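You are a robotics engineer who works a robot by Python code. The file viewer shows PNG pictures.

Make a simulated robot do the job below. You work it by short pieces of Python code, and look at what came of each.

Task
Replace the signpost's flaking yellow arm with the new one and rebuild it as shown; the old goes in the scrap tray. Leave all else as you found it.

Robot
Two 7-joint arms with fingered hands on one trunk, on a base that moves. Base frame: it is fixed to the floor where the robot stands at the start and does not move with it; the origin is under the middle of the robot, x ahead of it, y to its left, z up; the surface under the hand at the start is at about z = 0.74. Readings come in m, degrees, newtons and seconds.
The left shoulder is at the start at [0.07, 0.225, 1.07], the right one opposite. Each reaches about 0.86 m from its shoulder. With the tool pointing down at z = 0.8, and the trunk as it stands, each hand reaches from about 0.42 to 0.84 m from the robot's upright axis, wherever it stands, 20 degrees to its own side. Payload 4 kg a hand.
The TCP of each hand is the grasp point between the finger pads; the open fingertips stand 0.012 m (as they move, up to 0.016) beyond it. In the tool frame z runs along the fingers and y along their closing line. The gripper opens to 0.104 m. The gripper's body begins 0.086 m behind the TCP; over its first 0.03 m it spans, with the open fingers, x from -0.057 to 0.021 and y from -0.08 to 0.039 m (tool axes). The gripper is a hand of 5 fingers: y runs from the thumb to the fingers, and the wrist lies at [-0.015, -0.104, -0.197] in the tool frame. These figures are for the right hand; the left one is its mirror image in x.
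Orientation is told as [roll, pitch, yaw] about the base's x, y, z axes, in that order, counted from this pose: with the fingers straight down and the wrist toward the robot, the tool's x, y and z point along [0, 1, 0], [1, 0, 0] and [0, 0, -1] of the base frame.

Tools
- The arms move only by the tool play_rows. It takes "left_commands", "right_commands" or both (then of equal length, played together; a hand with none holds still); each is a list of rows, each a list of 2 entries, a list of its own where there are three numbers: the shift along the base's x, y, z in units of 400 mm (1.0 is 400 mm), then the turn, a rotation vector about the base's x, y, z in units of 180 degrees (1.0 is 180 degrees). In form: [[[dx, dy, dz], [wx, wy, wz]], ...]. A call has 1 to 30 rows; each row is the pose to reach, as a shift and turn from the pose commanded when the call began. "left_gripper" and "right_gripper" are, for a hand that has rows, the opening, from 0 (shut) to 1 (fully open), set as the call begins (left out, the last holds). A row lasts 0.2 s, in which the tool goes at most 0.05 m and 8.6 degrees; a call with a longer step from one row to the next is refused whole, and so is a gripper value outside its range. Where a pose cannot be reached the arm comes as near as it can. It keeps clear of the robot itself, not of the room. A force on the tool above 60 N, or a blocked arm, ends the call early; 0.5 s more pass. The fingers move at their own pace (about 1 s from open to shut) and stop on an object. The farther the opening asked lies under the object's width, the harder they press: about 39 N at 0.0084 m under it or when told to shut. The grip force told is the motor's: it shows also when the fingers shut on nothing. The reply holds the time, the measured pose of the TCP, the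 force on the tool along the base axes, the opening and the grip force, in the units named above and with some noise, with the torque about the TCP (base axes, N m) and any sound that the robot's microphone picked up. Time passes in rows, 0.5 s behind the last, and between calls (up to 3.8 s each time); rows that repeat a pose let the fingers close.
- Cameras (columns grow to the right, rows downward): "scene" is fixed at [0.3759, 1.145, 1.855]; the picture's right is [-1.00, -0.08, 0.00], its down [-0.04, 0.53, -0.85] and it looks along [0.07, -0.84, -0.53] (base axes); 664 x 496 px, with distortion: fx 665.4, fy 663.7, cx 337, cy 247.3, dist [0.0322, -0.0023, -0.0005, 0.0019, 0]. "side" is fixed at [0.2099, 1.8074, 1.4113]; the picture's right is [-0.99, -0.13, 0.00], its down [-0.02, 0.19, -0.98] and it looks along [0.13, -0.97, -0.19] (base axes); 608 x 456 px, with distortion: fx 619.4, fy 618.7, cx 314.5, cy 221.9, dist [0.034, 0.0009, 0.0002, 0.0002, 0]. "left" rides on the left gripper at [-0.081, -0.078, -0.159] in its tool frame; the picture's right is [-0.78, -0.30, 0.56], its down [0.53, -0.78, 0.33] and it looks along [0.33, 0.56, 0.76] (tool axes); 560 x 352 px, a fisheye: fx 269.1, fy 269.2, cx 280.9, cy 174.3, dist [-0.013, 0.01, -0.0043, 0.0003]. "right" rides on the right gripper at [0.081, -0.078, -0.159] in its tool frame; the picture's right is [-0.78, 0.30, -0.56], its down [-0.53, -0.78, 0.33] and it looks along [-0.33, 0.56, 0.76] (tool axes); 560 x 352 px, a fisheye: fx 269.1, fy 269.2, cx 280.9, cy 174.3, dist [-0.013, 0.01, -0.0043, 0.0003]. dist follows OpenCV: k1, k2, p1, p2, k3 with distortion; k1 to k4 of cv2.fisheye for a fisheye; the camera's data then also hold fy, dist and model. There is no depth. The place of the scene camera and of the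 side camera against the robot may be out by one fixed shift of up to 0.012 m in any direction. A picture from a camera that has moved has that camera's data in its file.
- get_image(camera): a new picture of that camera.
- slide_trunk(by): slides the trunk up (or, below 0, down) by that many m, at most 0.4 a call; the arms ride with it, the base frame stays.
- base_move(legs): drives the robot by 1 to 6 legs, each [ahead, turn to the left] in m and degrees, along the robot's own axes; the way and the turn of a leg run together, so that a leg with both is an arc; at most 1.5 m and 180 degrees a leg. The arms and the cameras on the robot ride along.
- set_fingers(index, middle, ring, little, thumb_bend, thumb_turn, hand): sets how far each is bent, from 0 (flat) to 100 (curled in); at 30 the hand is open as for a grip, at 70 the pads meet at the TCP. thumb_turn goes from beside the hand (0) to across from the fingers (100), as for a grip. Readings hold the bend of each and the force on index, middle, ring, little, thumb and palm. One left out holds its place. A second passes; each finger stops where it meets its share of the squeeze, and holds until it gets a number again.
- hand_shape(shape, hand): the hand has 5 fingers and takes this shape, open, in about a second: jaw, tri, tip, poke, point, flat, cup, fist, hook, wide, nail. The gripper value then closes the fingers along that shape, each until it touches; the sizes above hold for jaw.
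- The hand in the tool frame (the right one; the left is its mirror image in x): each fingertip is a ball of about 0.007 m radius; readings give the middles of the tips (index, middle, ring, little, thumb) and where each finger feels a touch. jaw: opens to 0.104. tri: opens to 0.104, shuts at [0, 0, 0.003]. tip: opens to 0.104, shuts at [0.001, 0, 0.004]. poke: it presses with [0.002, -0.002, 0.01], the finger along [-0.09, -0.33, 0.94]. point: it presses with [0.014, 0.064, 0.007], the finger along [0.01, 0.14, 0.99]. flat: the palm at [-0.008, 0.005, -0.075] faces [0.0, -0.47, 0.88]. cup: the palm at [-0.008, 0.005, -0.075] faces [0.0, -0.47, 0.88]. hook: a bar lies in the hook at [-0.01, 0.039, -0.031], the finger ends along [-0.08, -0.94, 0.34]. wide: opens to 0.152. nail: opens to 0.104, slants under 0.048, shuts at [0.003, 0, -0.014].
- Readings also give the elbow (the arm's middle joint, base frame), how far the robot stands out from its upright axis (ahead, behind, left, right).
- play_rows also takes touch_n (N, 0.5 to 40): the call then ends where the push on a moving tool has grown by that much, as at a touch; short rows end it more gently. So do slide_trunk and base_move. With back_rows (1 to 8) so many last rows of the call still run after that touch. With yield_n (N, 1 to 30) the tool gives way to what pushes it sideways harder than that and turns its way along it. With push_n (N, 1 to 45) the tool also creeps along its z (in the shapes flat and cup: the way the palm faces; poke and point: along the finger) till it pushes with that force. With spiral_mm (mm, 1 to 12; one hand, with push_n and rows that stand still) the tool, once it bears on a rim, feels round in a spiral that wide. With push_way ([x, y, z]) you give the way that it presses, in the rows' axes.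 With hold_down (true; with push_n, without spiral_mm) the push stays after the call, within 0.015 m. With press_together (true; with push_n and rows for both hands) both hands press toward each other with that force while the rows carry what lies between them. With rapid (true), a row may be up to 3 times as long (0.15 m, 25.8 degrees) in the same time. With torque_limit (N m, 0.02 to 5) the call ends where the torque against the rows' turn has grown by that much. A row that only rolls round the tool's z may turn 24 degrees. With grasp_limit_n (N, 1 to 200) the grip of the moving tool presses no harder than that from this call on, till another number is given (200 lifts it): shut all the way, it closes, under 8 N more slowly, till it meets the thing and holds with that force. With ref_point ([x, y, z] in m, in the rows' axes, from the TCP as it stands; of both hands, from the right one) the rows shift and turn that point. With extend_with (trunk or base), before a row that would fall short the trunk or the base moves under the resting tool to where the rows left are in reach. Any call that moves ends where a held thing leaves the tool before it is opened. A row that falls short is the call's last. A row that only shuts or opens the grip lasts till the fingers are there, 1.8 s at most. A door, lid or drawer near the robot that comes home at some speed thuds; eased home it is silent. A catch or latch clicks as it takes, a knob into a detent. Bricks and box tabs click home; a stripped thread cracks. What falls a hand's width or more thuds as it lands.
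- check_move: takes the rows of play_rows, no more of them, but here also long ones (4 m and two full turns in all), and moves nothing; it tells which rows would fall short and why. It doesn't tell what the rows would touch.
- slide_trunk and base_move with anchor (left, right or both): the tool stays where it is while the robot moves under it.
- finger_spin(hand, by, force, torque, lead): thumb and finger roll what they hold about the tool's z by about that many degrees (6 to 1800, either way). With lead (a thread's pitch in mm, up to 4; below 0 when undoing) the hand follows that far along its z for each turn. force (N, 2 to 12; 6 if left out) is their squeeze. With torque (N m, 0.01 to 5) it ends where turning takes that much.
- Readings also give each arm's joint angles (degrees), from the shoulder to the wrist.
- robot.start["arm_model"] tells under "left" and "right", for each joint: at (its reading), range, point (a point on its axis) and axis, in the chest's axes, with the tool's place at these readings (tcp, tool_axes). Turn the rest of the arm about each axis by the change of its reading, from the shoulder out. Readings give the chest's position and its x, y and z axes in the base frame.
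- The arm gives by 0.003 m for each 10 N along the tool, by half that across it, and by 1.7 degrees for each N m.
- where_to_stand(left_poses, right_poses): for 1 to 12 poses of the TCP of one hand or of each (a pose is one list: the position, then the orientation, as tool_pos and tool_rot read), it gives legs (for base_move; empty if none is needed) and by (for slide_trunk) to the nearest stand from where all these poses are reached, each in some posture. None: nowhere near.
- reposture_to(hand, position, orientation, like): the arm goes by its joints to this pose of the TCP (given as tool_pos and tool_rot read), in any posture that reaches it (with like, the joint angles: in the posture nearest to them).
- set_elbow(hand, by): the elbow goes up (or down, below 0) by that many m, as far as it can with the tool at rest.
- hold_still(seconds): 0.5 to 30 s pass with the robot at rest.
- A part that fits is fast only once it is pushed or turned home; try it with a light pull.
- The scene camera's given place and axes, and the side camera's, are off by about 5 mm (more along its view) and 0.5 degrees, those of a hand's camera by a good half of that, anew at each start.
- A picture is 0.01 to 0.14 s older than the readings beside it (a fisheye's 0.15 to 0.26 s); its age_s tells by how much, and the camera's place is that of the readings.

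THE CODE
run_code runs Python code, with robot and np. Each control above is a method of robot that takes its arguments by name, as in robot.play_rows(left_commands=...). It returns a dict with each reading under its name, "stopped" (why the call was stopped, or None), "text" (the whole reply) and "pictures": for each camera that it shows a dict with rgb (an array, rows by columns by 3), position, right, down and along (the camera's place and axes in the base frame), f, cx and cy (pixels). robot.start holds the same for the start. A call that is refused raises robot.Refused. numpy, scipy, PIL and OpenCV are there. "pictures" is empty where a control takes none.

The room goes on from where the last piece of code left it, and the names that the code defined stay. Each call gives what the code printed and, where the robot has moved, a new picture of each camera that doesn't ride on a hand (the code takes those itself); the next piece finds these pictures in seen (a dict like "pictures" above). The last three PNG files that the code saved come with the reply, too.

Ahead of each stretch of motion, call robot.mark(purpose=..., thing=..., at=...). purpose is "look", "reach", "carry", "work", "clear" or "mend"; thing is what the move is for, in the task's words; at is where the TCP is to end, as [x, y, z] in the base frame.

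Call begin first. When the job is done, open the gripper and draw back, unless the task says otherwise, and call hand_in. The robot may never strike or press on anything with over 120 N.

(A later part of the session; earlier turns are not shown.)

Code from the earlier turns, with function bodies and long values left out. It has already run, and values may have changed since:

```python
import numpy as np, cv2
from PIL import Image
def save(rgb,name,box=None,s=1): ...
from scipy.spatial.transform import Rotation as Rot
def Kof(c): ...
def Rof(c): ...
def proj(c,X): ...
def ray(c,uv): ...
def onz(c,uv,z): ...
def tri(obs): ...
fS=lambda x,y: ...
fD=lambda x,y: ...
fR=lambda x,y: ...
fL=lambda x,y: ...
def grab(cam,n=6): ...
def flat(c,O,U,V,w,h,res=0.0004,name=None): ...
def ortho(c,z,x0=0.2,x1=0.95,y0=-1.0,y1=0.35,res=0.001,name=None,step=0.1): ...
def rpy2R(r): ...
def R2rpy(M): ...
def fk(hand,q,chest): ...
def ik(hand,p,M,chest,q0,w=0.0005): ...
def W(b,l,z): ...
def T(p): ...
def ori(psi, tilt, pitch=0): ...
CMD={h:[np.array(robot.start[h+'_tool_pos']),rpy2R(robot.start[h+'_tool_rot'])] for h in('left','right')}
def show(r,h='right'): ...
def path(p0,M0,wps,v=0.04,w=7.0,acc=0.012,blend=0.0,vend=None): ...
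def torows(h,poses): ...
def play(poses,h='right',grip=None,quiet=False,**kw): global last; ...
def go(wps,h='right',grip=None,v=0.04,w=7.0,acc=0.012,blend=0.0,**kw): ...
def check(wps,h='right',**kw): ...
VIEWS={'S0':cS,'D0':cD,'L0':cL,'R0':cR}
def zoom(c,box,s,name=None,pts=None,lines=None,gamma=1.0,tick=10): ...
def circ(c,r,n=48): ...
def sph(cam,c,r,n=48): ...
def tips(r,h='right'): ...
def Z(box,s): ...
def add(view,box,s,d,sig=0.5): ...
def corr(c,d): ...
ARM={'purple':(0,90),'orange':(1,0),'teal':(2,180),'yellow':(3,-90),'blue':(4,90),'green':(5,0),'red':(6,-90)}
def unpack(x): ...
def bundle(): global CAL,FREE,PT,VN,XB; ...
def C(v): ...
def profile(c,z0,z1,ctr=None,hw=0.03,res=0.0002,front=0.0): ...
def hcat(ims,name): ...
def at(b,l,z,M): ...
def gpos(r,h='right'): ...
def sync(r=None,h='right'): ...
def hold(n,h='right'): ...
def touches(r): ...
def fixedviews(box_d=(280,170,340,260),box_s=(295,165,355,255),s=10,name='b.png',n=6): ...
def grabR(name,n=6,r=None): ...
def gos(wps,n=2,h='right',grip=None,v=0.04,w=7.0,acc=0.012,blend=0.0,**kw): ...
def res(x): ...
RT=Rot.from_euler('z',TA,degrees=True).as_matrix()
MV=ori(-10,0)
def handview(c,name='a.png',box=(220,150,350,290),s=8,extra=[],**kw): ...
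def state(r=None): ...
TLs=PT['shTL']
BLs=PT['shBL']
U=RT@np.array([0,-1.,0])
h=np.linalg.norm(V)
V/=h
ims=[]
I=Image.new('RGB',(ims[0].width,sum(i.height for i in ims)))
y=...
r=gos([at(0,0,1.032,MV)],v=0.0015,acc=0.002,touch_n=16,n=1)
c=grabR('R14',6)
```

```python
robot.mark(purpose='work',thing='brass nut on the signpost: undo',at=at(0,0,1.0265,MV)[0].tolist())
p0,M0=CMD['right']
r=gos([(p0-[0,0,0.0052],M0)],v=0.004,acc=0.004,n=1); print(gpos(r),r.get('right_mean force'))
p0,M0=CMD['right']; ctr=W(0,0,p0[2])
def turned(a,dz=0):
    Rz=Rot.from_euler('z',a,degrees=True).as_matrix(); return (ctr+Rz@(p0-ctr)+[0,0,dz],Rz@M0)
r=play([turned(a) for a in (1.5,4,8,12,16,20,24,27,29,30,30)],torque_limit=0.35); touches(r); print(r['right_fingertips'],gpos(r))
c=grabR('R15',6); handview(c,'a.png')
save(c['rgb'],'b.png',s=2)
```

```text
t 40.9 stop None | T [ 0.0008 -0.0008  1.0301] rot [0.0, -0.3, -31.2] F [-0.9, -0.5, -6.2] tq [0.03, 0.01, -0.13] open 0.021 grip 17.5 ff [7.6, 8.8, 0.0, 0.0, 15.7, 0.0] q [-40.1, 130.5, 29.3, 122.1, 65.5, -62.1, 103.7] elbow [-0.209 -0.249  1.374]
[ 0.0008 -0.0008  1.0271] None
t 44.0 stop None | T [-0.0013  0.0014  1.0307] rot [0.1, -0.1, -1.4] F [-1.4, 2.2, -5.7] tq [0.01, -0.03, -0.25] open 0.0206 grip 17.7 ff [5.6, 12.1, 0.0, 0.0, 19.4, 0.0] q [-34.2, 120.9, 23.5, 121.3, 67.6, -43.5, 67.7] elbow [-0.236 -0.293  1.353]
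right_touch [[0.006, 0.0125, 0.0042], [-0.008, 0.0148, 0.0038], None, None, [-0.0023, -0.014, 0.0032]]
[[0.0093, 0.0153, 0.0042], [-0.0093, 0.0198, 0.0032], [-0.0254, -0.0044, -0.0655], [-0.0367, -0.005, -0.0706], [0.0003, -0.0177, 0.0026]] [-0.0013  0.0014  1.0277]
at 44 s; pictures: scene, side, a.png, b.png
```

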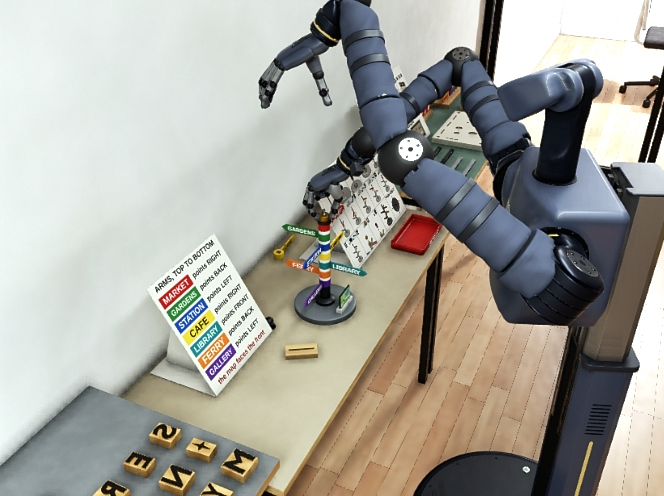

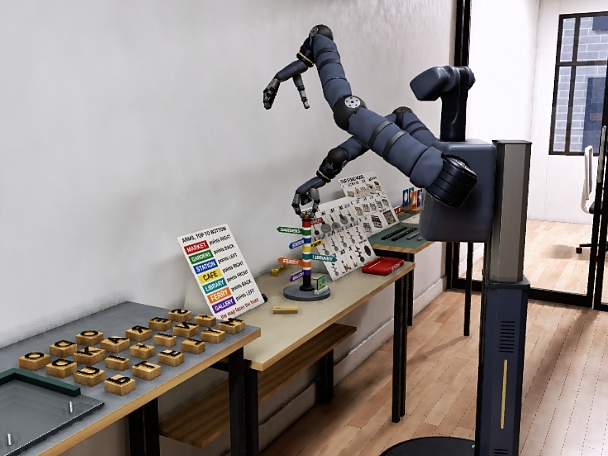

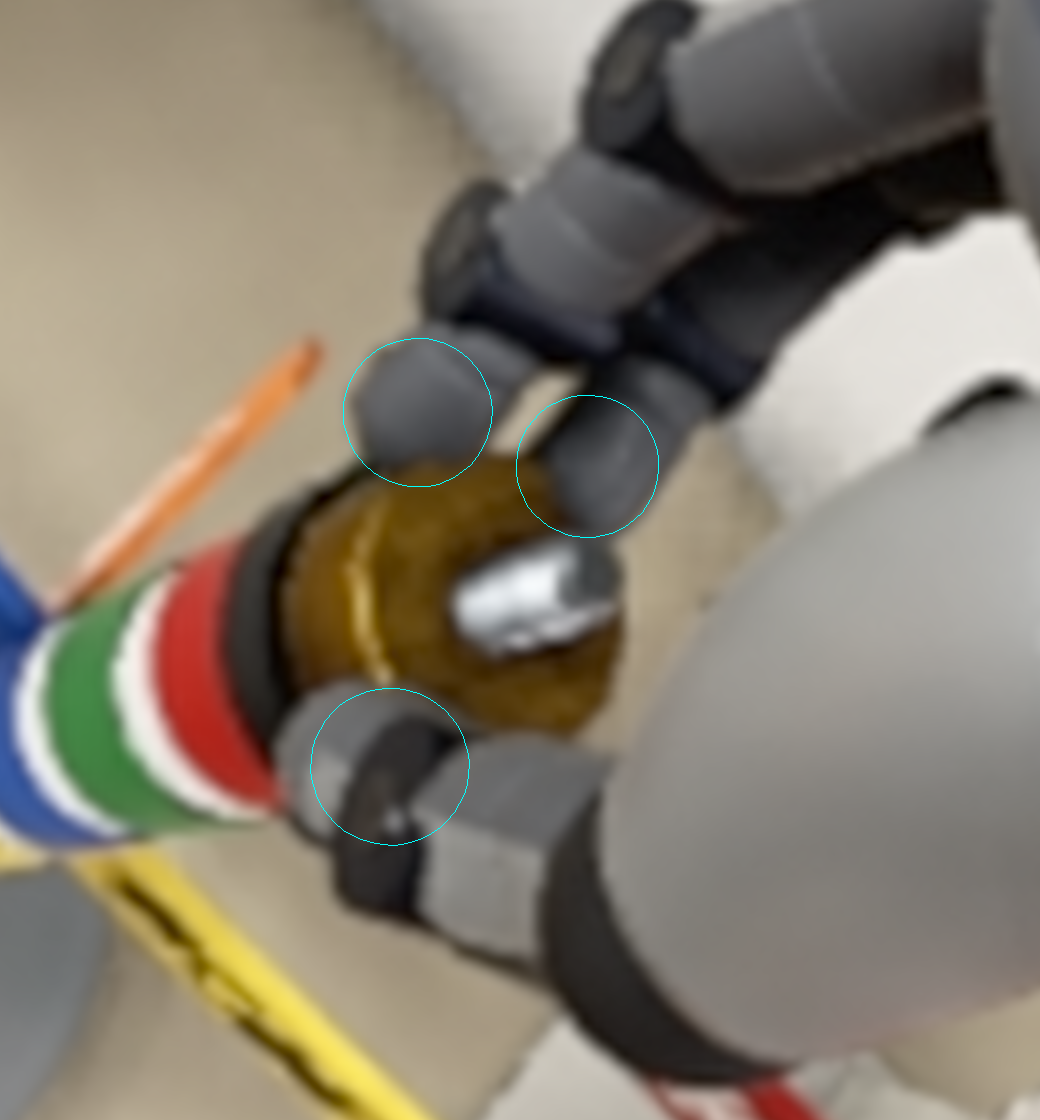

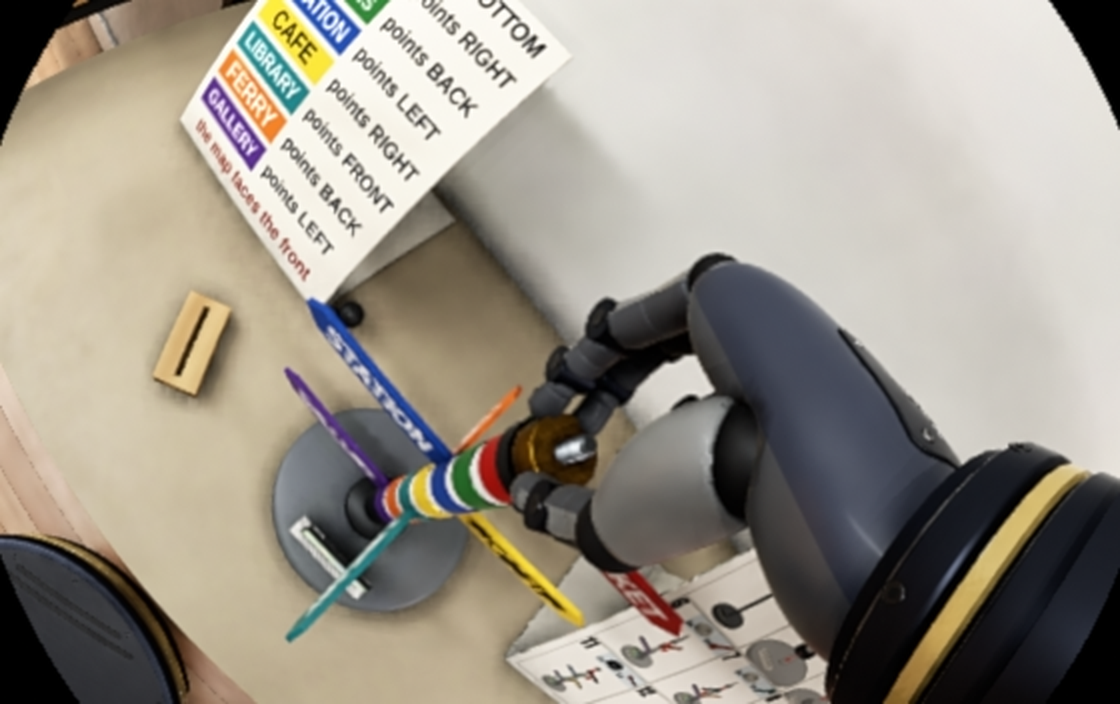

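```python
c=C('R15'); zoom(c,(70,130,370,330),4,'a.png',pts=[PT[k] for k in ARM]+[PT['pin'],PT['slot1'],PT['slot2']])
ims=[]
for v in('R9','R14','R15','R8'):
    im=flat(C(v),W(.02,.02,1.030),RT@[0,-1,0],RT@[-1,0,0],.04,.04,.0001); ims.append(Image.fromarray(((im/255.)**.6*255).astype(np.uint8)))
hcat(ims,'b.png')
```

```text
at 44 s; pictures: a.png, b.png
```

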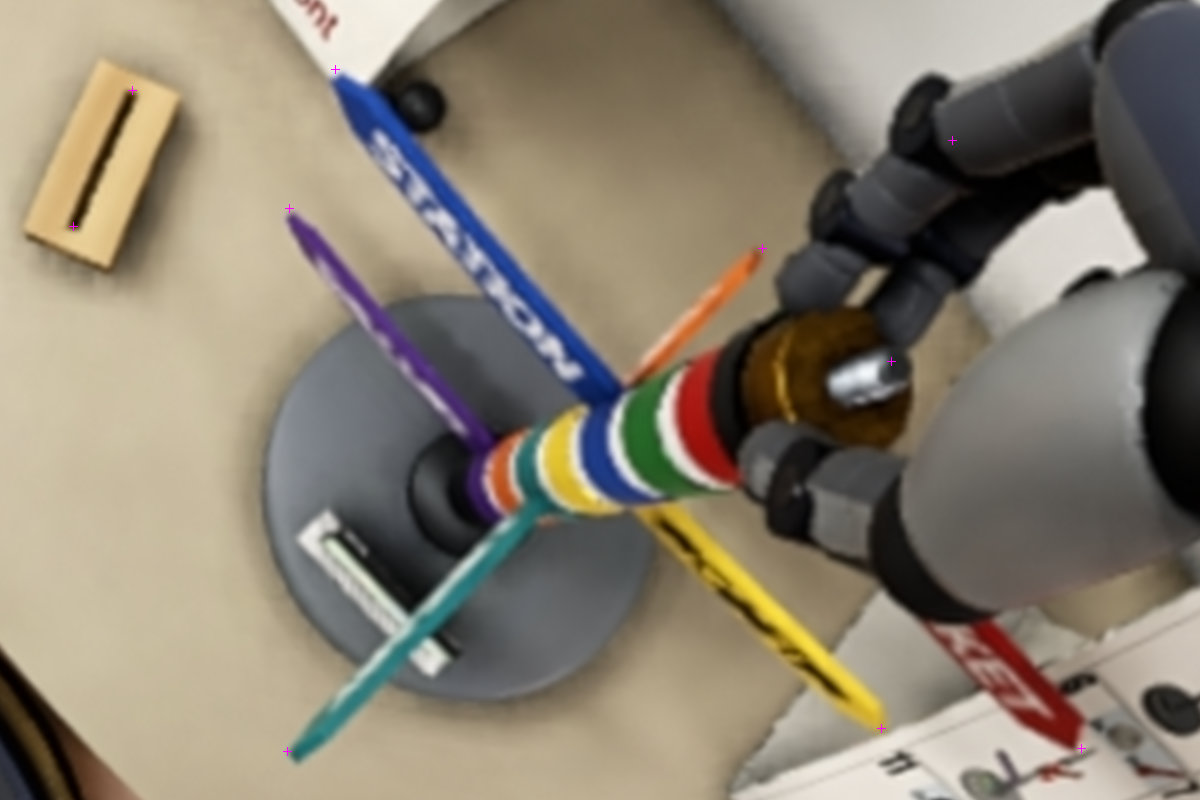

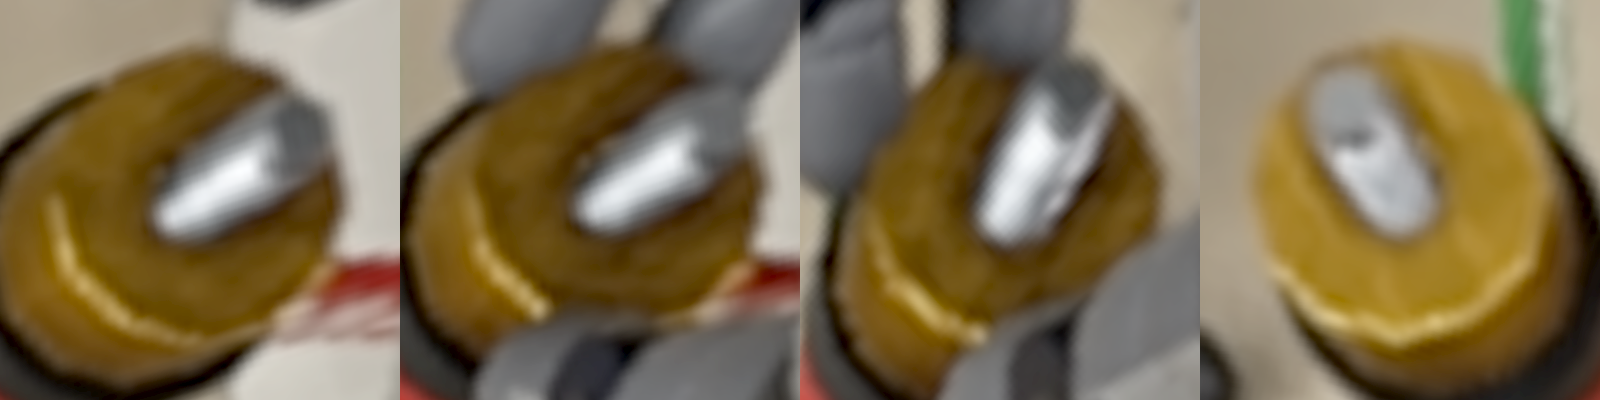

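```python
sync()
M1=ori(-35,0)
r=play(hold(2)+path(*CMD['right'],[at(0,0,1.025,M1)],w=7,acc=0.02),grip=0.42)
sync()
r=play([at(0,0,1.025,M1)]*8,grip=0.0,grasp_limit_n=32); touches(r); print(r['right_fingertips'],gpos(r),r.get('right_mean force'))
c=grabR('R16',6); handview(c,'a.png')
p0,M0=CMD['right']; ctr=W(0,0,p0[2])
r=play([turned(a) for a in (1.5,4,8,12,16,21,26,31,36,40,43,45,45)],torque_limit=0.55); touches(r); print(r['right_fingertips'],gpos(r))
c=grabR('R17',6); handview(c,'b.png')
zoom(c,(70,130,370,352),4,'c.png',pts=[PT[k] for k in ARM]+[PT['pin'],PT['slot1'],PT['slot2']]);
```

```text
t 48.4 stop None | T [ 0.0002 -0.001   1.0287] rot [0.1, -0.2, -55.9] F [0.3, 0.5, 0.1] tq [0.01, 0.0, -0.01] open 0.0434 grip 0.1 ff [0.1, 0.0, 0.1, 0.1, 0.1, 0.0] q [-46.7, 136.7, 36.3, 117.1, 74.6, -76.9, 123.2] elbow [-0.184 -0.211  1.374]
t 50.4 stop None | T [0.0013 0.0005 1.0274] rot [-0.3, 0.0, -55.7] F [1.7, 0.1, -0.1] tq [-0.01, -0.05, 0.02] open 0.0199 grip 31.4 ff [16.8, 11.9, 0.0, 0.1, 28.0, 0.0] q [-47.0, 137.0, 36.4, 116.7, 75.0, -76.9, 122.8] elbow [-0.184 -0.207  1.377]
right_touch [[0.0073, 0.0141, 0.0039], [-0.0086, 0.0136, 0.004], None, None, [-0.0009, -0.0129, 0.002]]
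[[0.0078, 0.018, 0.0042], [-0.0118, 0.0171, 0.0032], [-0.0253, -0.0062, -0.0625], [-0.0362, -0.0081, -0.0675], [-0.0002, -0.0172, 0.0013]] [0.0013 0.0005 1.0244] [1.07, -0.79, -0.07]
t 53.3 stop None | T [ 0.0005 -0.0009  1.0279] rot [-0.1, 0.0, -10.6] F [-0.1, -0.5, 0.5] tq [-0.03, -0.03, -0.02] open 0.0186 grip 32.3 ff [16.1, 17.3, 0.0, 0.0, 30.2, 0.1] q [-38.7, 120.8, 29.1, 122.2, 63.8, -52.1, 78.7] elbow [-0.227 -0.291  1.343]
right_touch [[0.0068, 0.0123, 0.0039], [-0.0078, 0.0144, 0.0036], None, None, [-0.0023, -0.0128, 0.0021]]
[[0.0076, 0.0171, 0.0039], [-0.0099, 0.0174, 0.004], [-0.0247, -0.004, -0.0653], [-0.0367, -0.0063, -0.0713], [-0.0003, -0.0183, 0.0017]] [ 0.0005 -0.0009  1.0249]
at 53 s; pictures: scene, side, a.png, b.png, c.png
```

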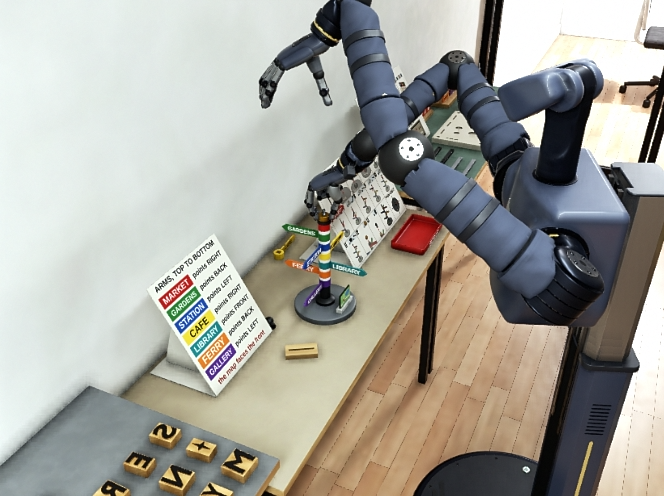

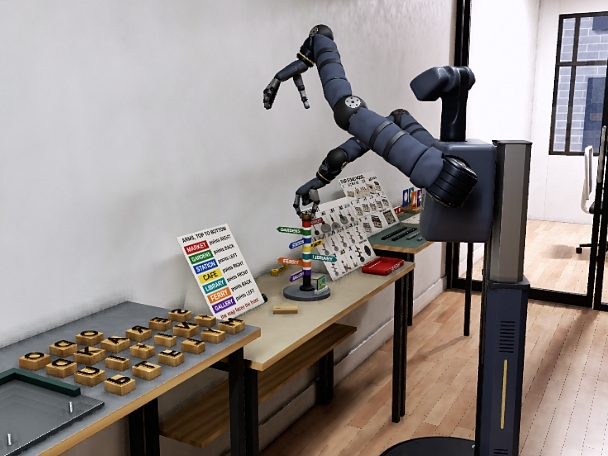

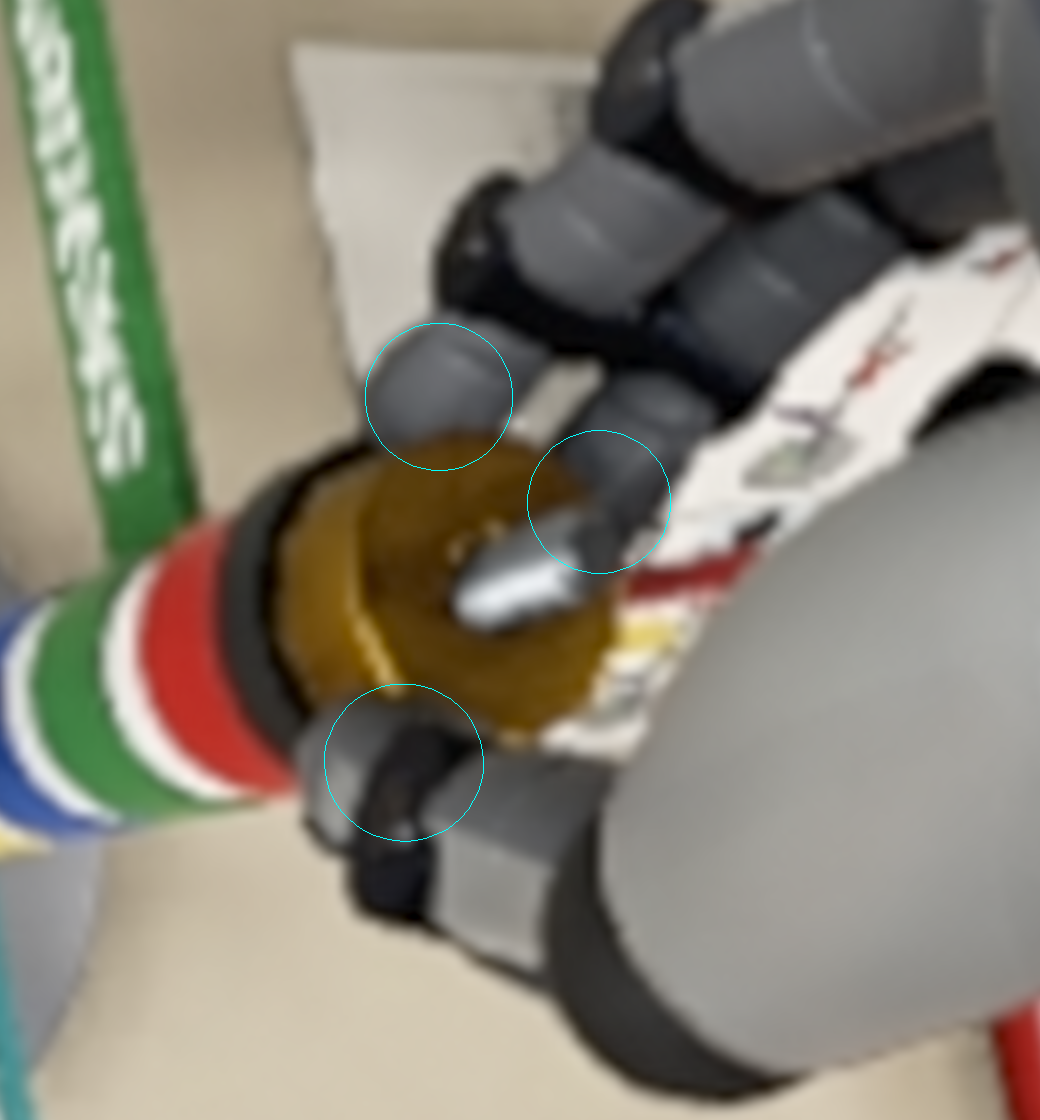

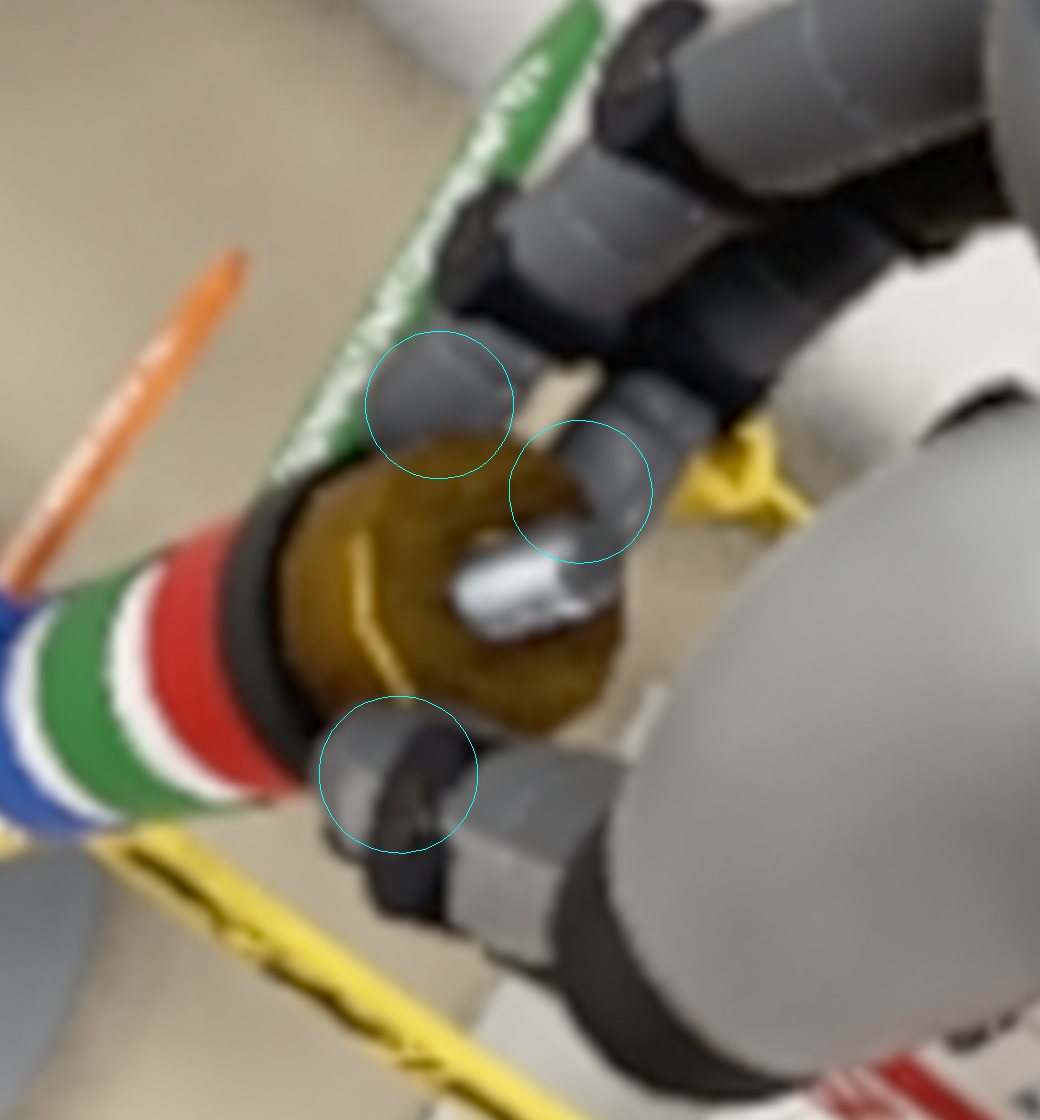

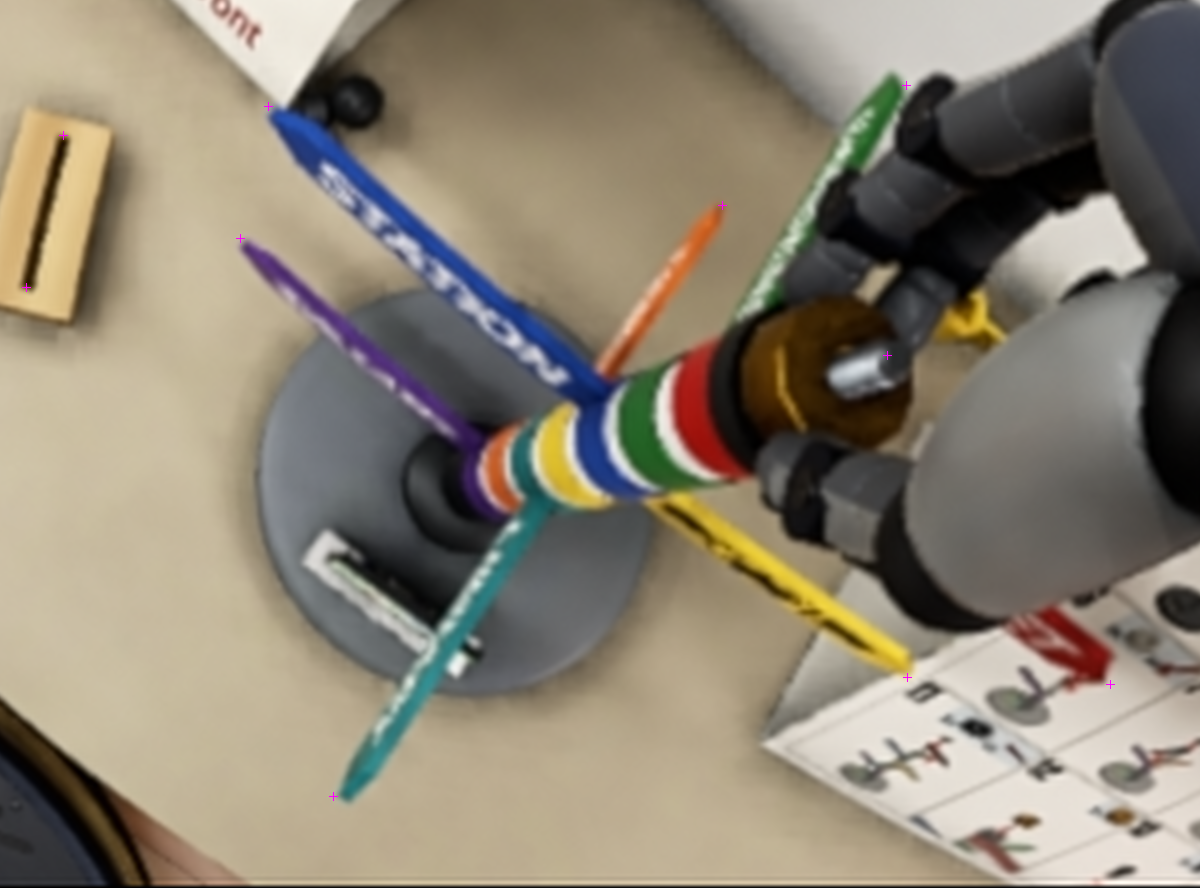

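```python
p0,M0=CMD['right']; ctr=W(0,0,p0[2])
angs=[2,6,12,19,26,33,40,47,54,61,68,75,82,88,92,94,95]
ps=[turned(a,a/360*0.002) for a in angs]
print(robot.check_move(right_commands=torows('right',ps))['text'])
r=play(ps,torque_limit=0.4); touches(r); print(gpos(r))
if not r['stopped']:
    p0,M0=CMD['right']
    r=gos([(p0+[0,0,0.004],M0)],v=0.0015,acc=0.002,touch_n=4,n=1); print(gpos(r))
c=grabR('R18',6); handview(c,'b.png')
zoom(c,(70,60,370,352),4,'c.png',pts=[PT[k] for k in ARM]+[PT['pin'],PT['slot1'],PT['slot2']]);
```

```text
every row is in reach
right fingertips at the last pose, as now bent (base frame): [[0.504, -0.295, 1.024], [0.522, -0.297, 1.025], [0.535, -0.319, 1.095], [0.547, -0.323, 1.1], [0.51, -0.331, 1.027]]
t 56.9 stop None | T [ 0.0012 -0.003   1.0289] rot [0.0, -0.3, 84.2] F [-2.1, -3.5, 1.2] tq [0.03, 0.01, -0.02] open 0.0176 grip 31.9 ff [15.9, 14.3, 0.1, 0.0, 31.4, 0.1] q [-58.7, 118.7, 47.5, 88.9, 142.5, -63.3, -77.2] elbow [-0.198 -0.286  1.296]
right_touch [[0.0065, 0.0131, 0.0043], [-0.0082, 0.0141, 0.0044], None, None, [-0.001, -0.0141, 0.002]]
[ 0.0012 -0.0029  1.0259]
t 58.0 stop stopped in row 3 (right hand): the force on the tool changed by as much as was asked; the commanded pose now lies on the row's line, as far along as the tool got | T [ 0.0013 -0.0031  1.0291] rot [-0.1, -0.2, 84.0] F [-1.5, -1.2, 1.0] tq [0.06, 0.0, -0.03] open 0.0176 grip 32.2 ff [16.3, 15.0, 0.1, 0.0, 30.1, 0.0] q [-58.8, 118.8, 47.5, 88.7, 142.5, -63.5, -77.3] elbow [-0.198 -0.286  1.296]
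[ 0.0013 -0.0031  1.0261]
at 58 s; pictures: scene, side, b.png, c.png
```

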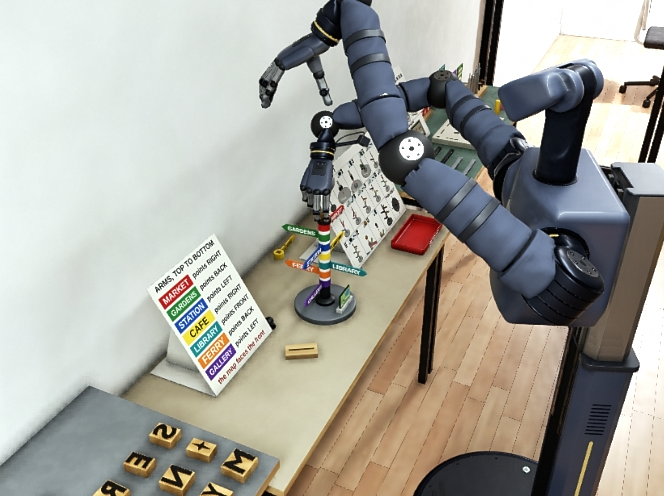

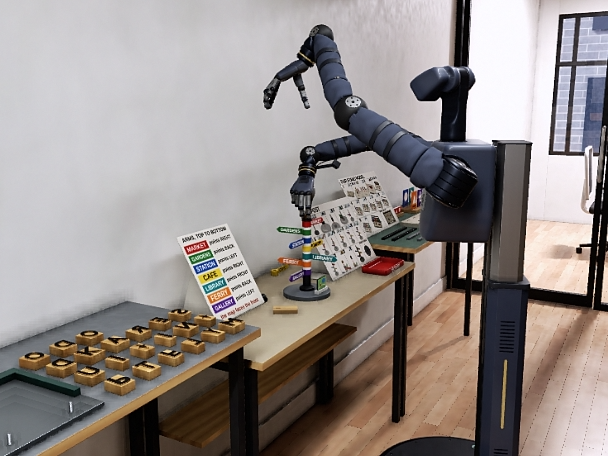

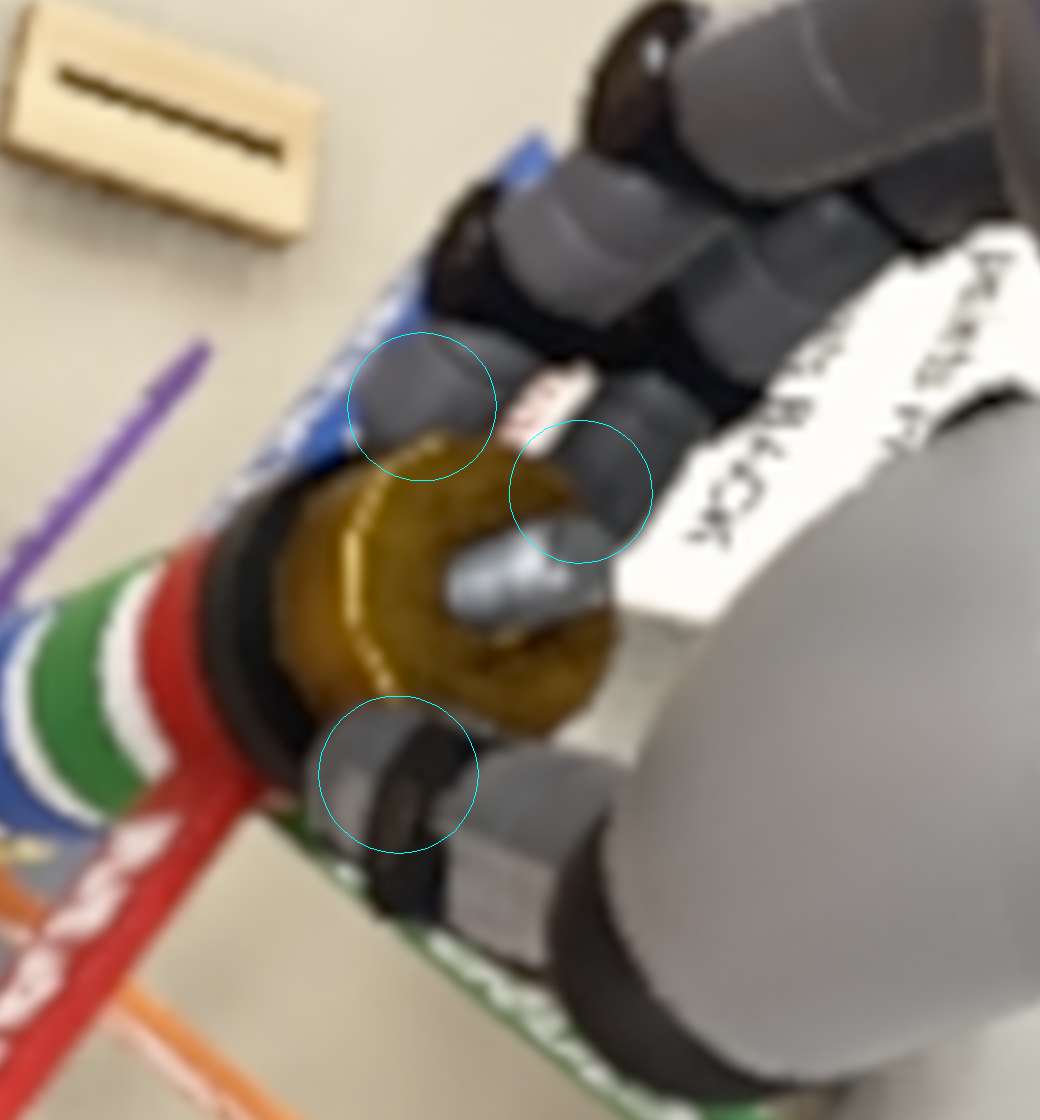

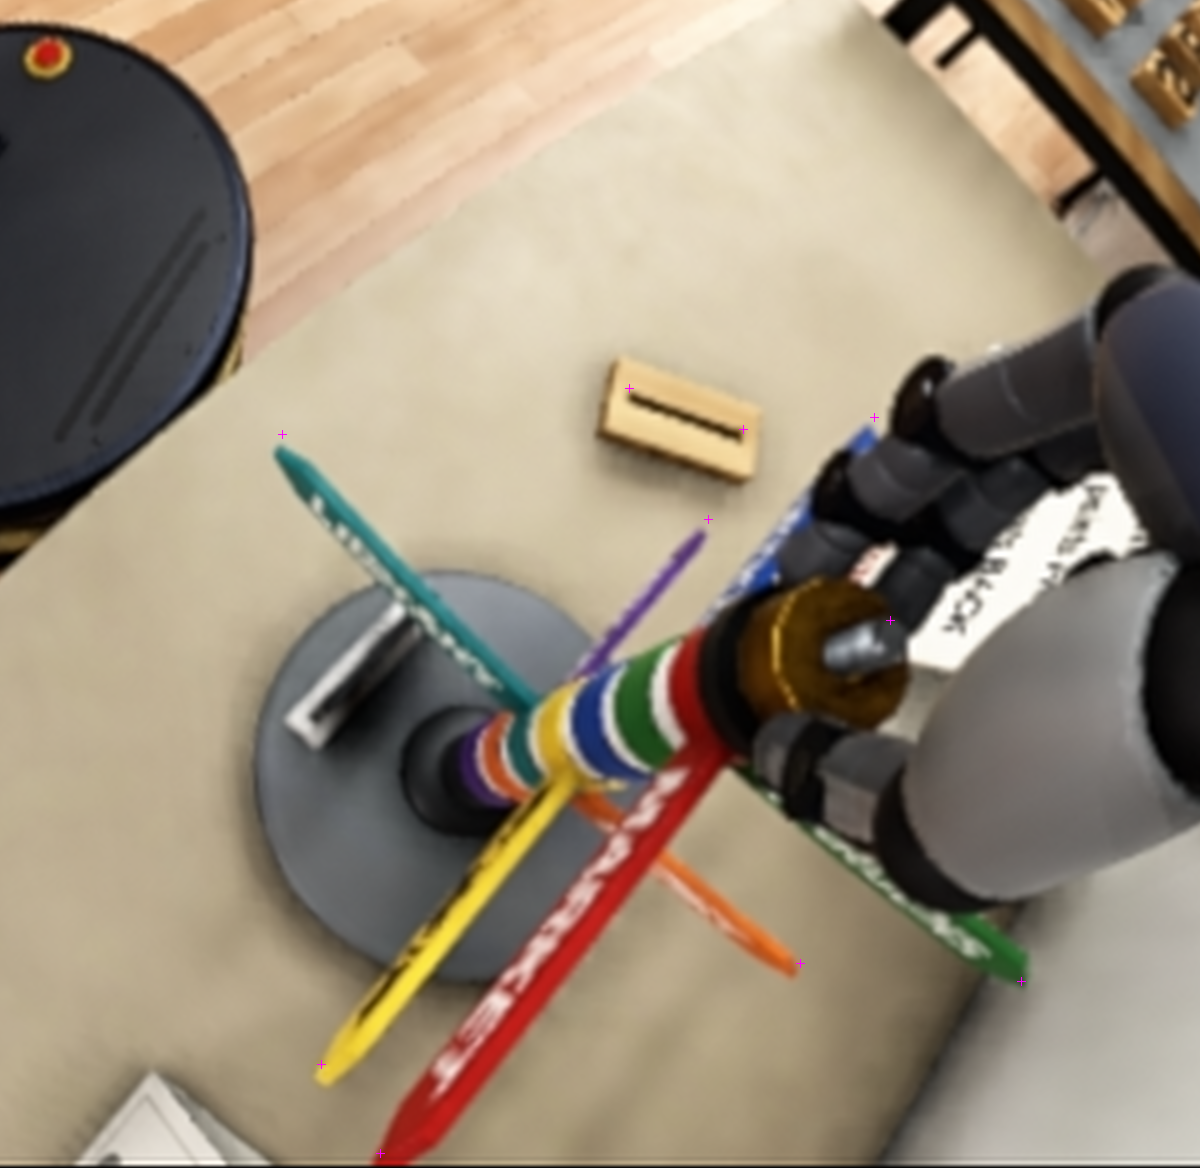

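```python
sync(); M1=ori(105,0); M2=ori(0,0)
r=play(hold(2)+path(*CMD['right'],[at(0,0,1.04,ori(90,0)),at(0,0,1.068,M2)],w=8,acc=0.02,blend=0.01),grip=0.45)
r=robot.hand_shape(shape='tip',hand='right'); last=r; sync()
c=grabR('R19',6)
G=np.array([0,0,0.0035])
r=gos([at(0.0005,-0.001,1.0265,M2)],v=0.015,acc=0.008,grip=0.42,n=4); print(r['right_fingertips'],gpos(r))
c=grabR('R20',8); handview(c,'b.png',pts=[PT['pin'],PT['lant']])
zoom(c,(30,100,330,352),4,'c.png',pts=[PT[k] for k in ARM]+[PT['pin'],PT['slot1'],PT['slot2'],PT['cBR'],PT['shBL']]);
zoom(C('R19'),(30,100,330,352),4,'a.png',pts=[PT[k] for k in ARM]+[PT['pin'],PT['slot1'],PT['slot2'],PT['cBR'],PT['shBL']]);
```

```text
t 62.7 stop None | T [-0.001   0.0032  1.0696] rot [0.2, 0.3, -20.6] F [0.4, 0.3, 0.4] tq [0.01, 0.03, 0.03] open 0.0463 grip 0.0 ff [0.1, 0.0, 0.0, 0.0, 0.0, 0.0] q [-27.9, 133.0, 21.3, 121.5, 74.7, -51.2, 88.4] elbow [-0.244 -0.254  1.412]
t 65.6 stop None | T [0.0009 0.0004 1.0298] rot [-0.3, 0.2, -21.4] F [0.7, 0.2, -0.2] tq [0.01, -0.02, -0.06] open 0.0426 grip 0.1 ff [0.1, 0.0, 0.0, 0.0, 0.1, 0.1] q [-34.0, 132.9, 20.5, 122.2, 66.0, -50.2, 96.0] elbow [-0.226 -0.247  1.399]
[[0.0, 0.0276, 0.0044], [-0.0084, -0.0043, -0.0473], [-0.0249, -0.0073, -0.0563], [-0.0369, -0.0075, -0.0619], [0.0001, -0.0285, 0.003]] [0.0009 0.0003 1.0263]
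at 66 s; pictures: scene, side, b.png, c.png, a.png
```

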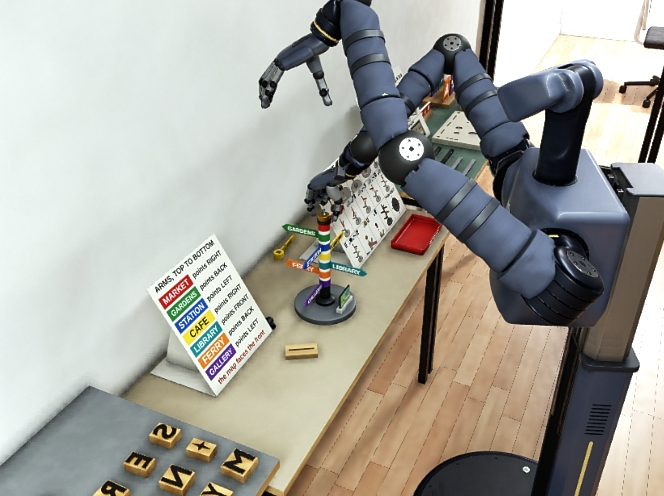

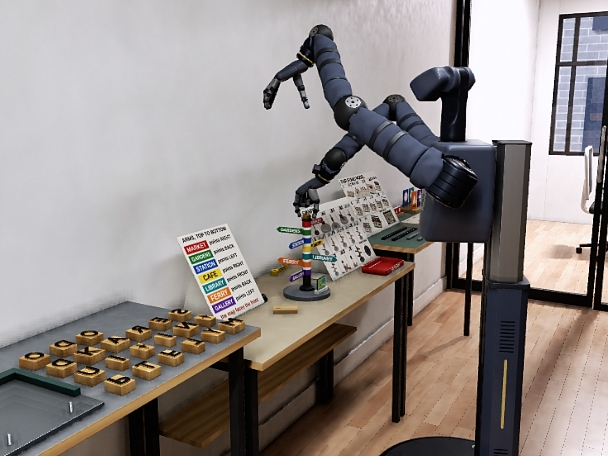

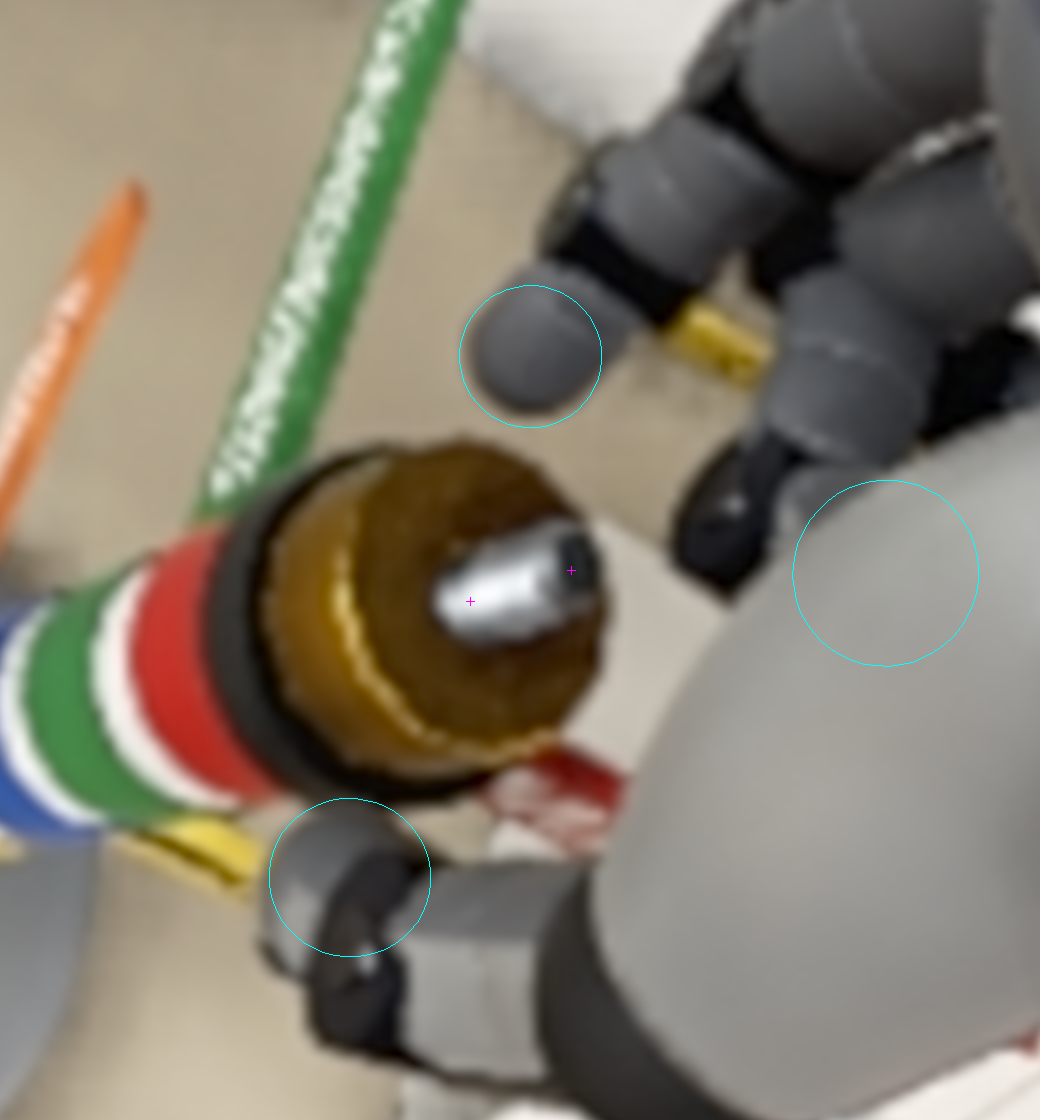

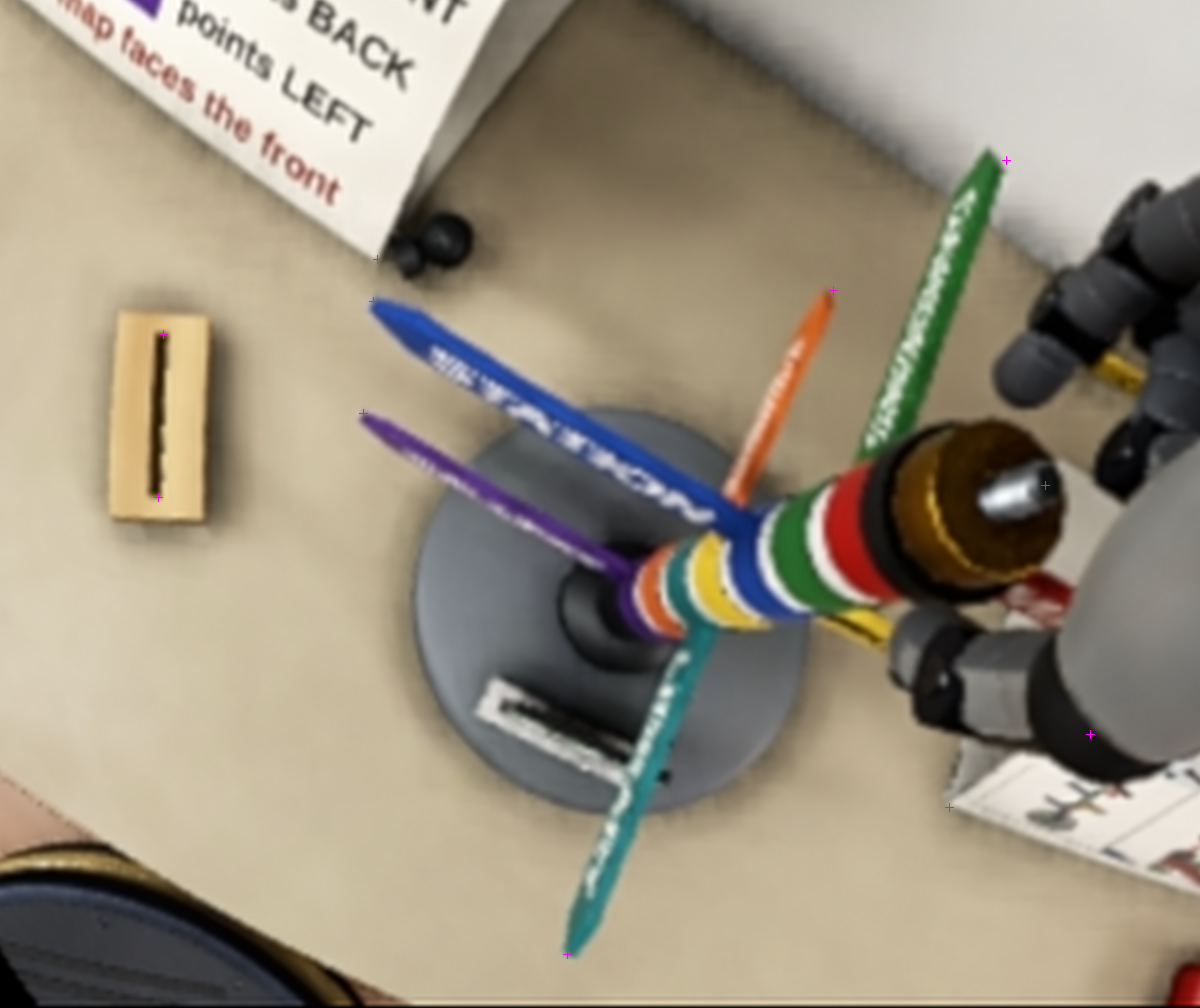

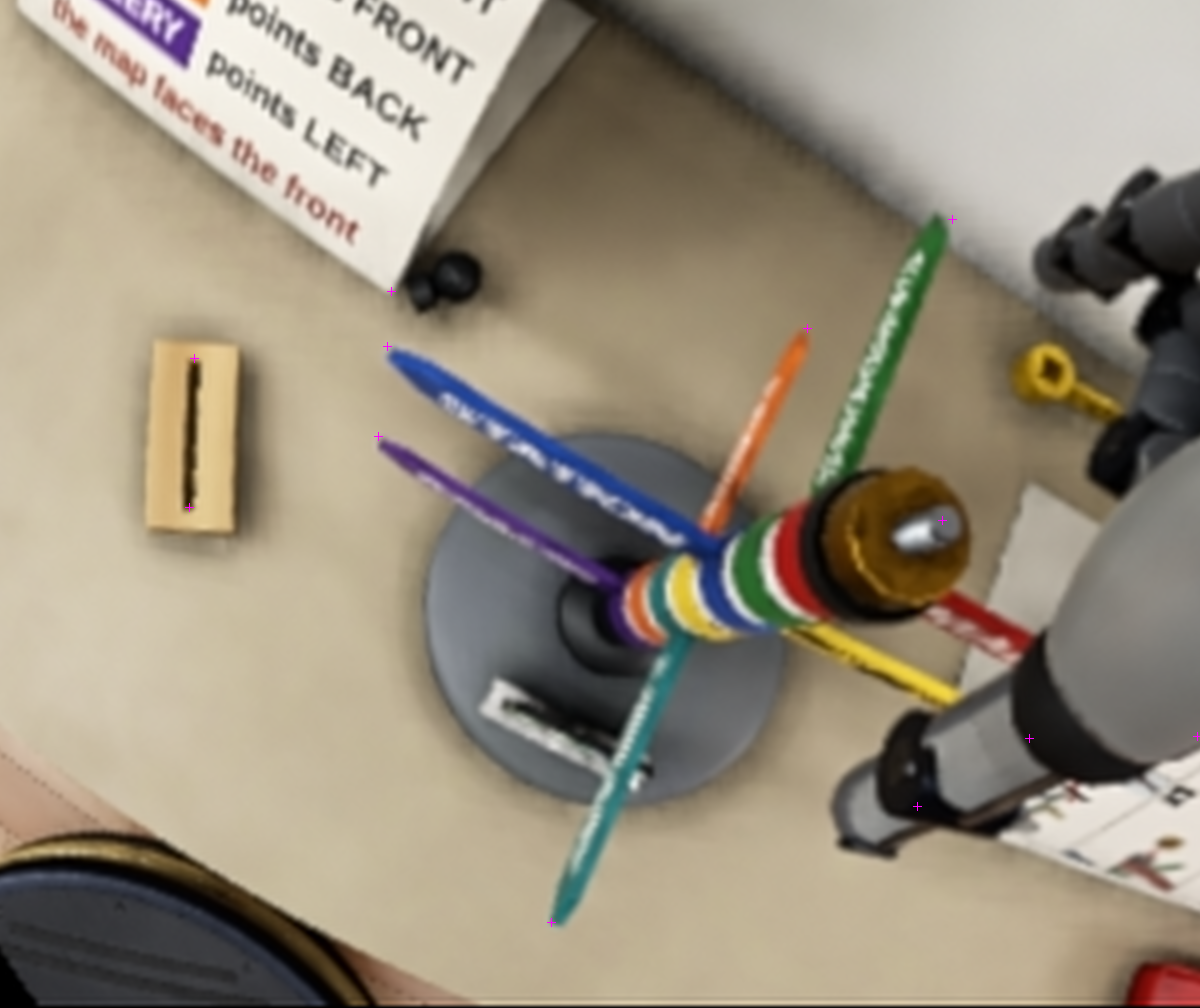

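```python
r=robot.finger_spin(hand='right',by=-360,force=6,lead=-2.0); last=r; print(r['text'][:400]); show(r); touches(r); sync()
print({k:v for k,v in r.items() if not k.startswith(('left','right')) and k not in('text','pictures')})
c=grabR('R21',8); handview(c,'b.png',pts=[PT['pin'],PT['lant']]); print(gpos(r))
fixedviews((280,160,340,250),(295,155,355,245),name='c.png')
```

```text
Traceback (most recent call last):
  File "code35", line 2, in <module>
    r=robot.finger_spin(hand='right',by=-360,force=6,lead=-2.0); last=r; print(r['text'][:400]); show(r); touches(r); sync()
Refused: the controller broke the call off; the robot may have moved
at 127 s; pictures: scene, side
```

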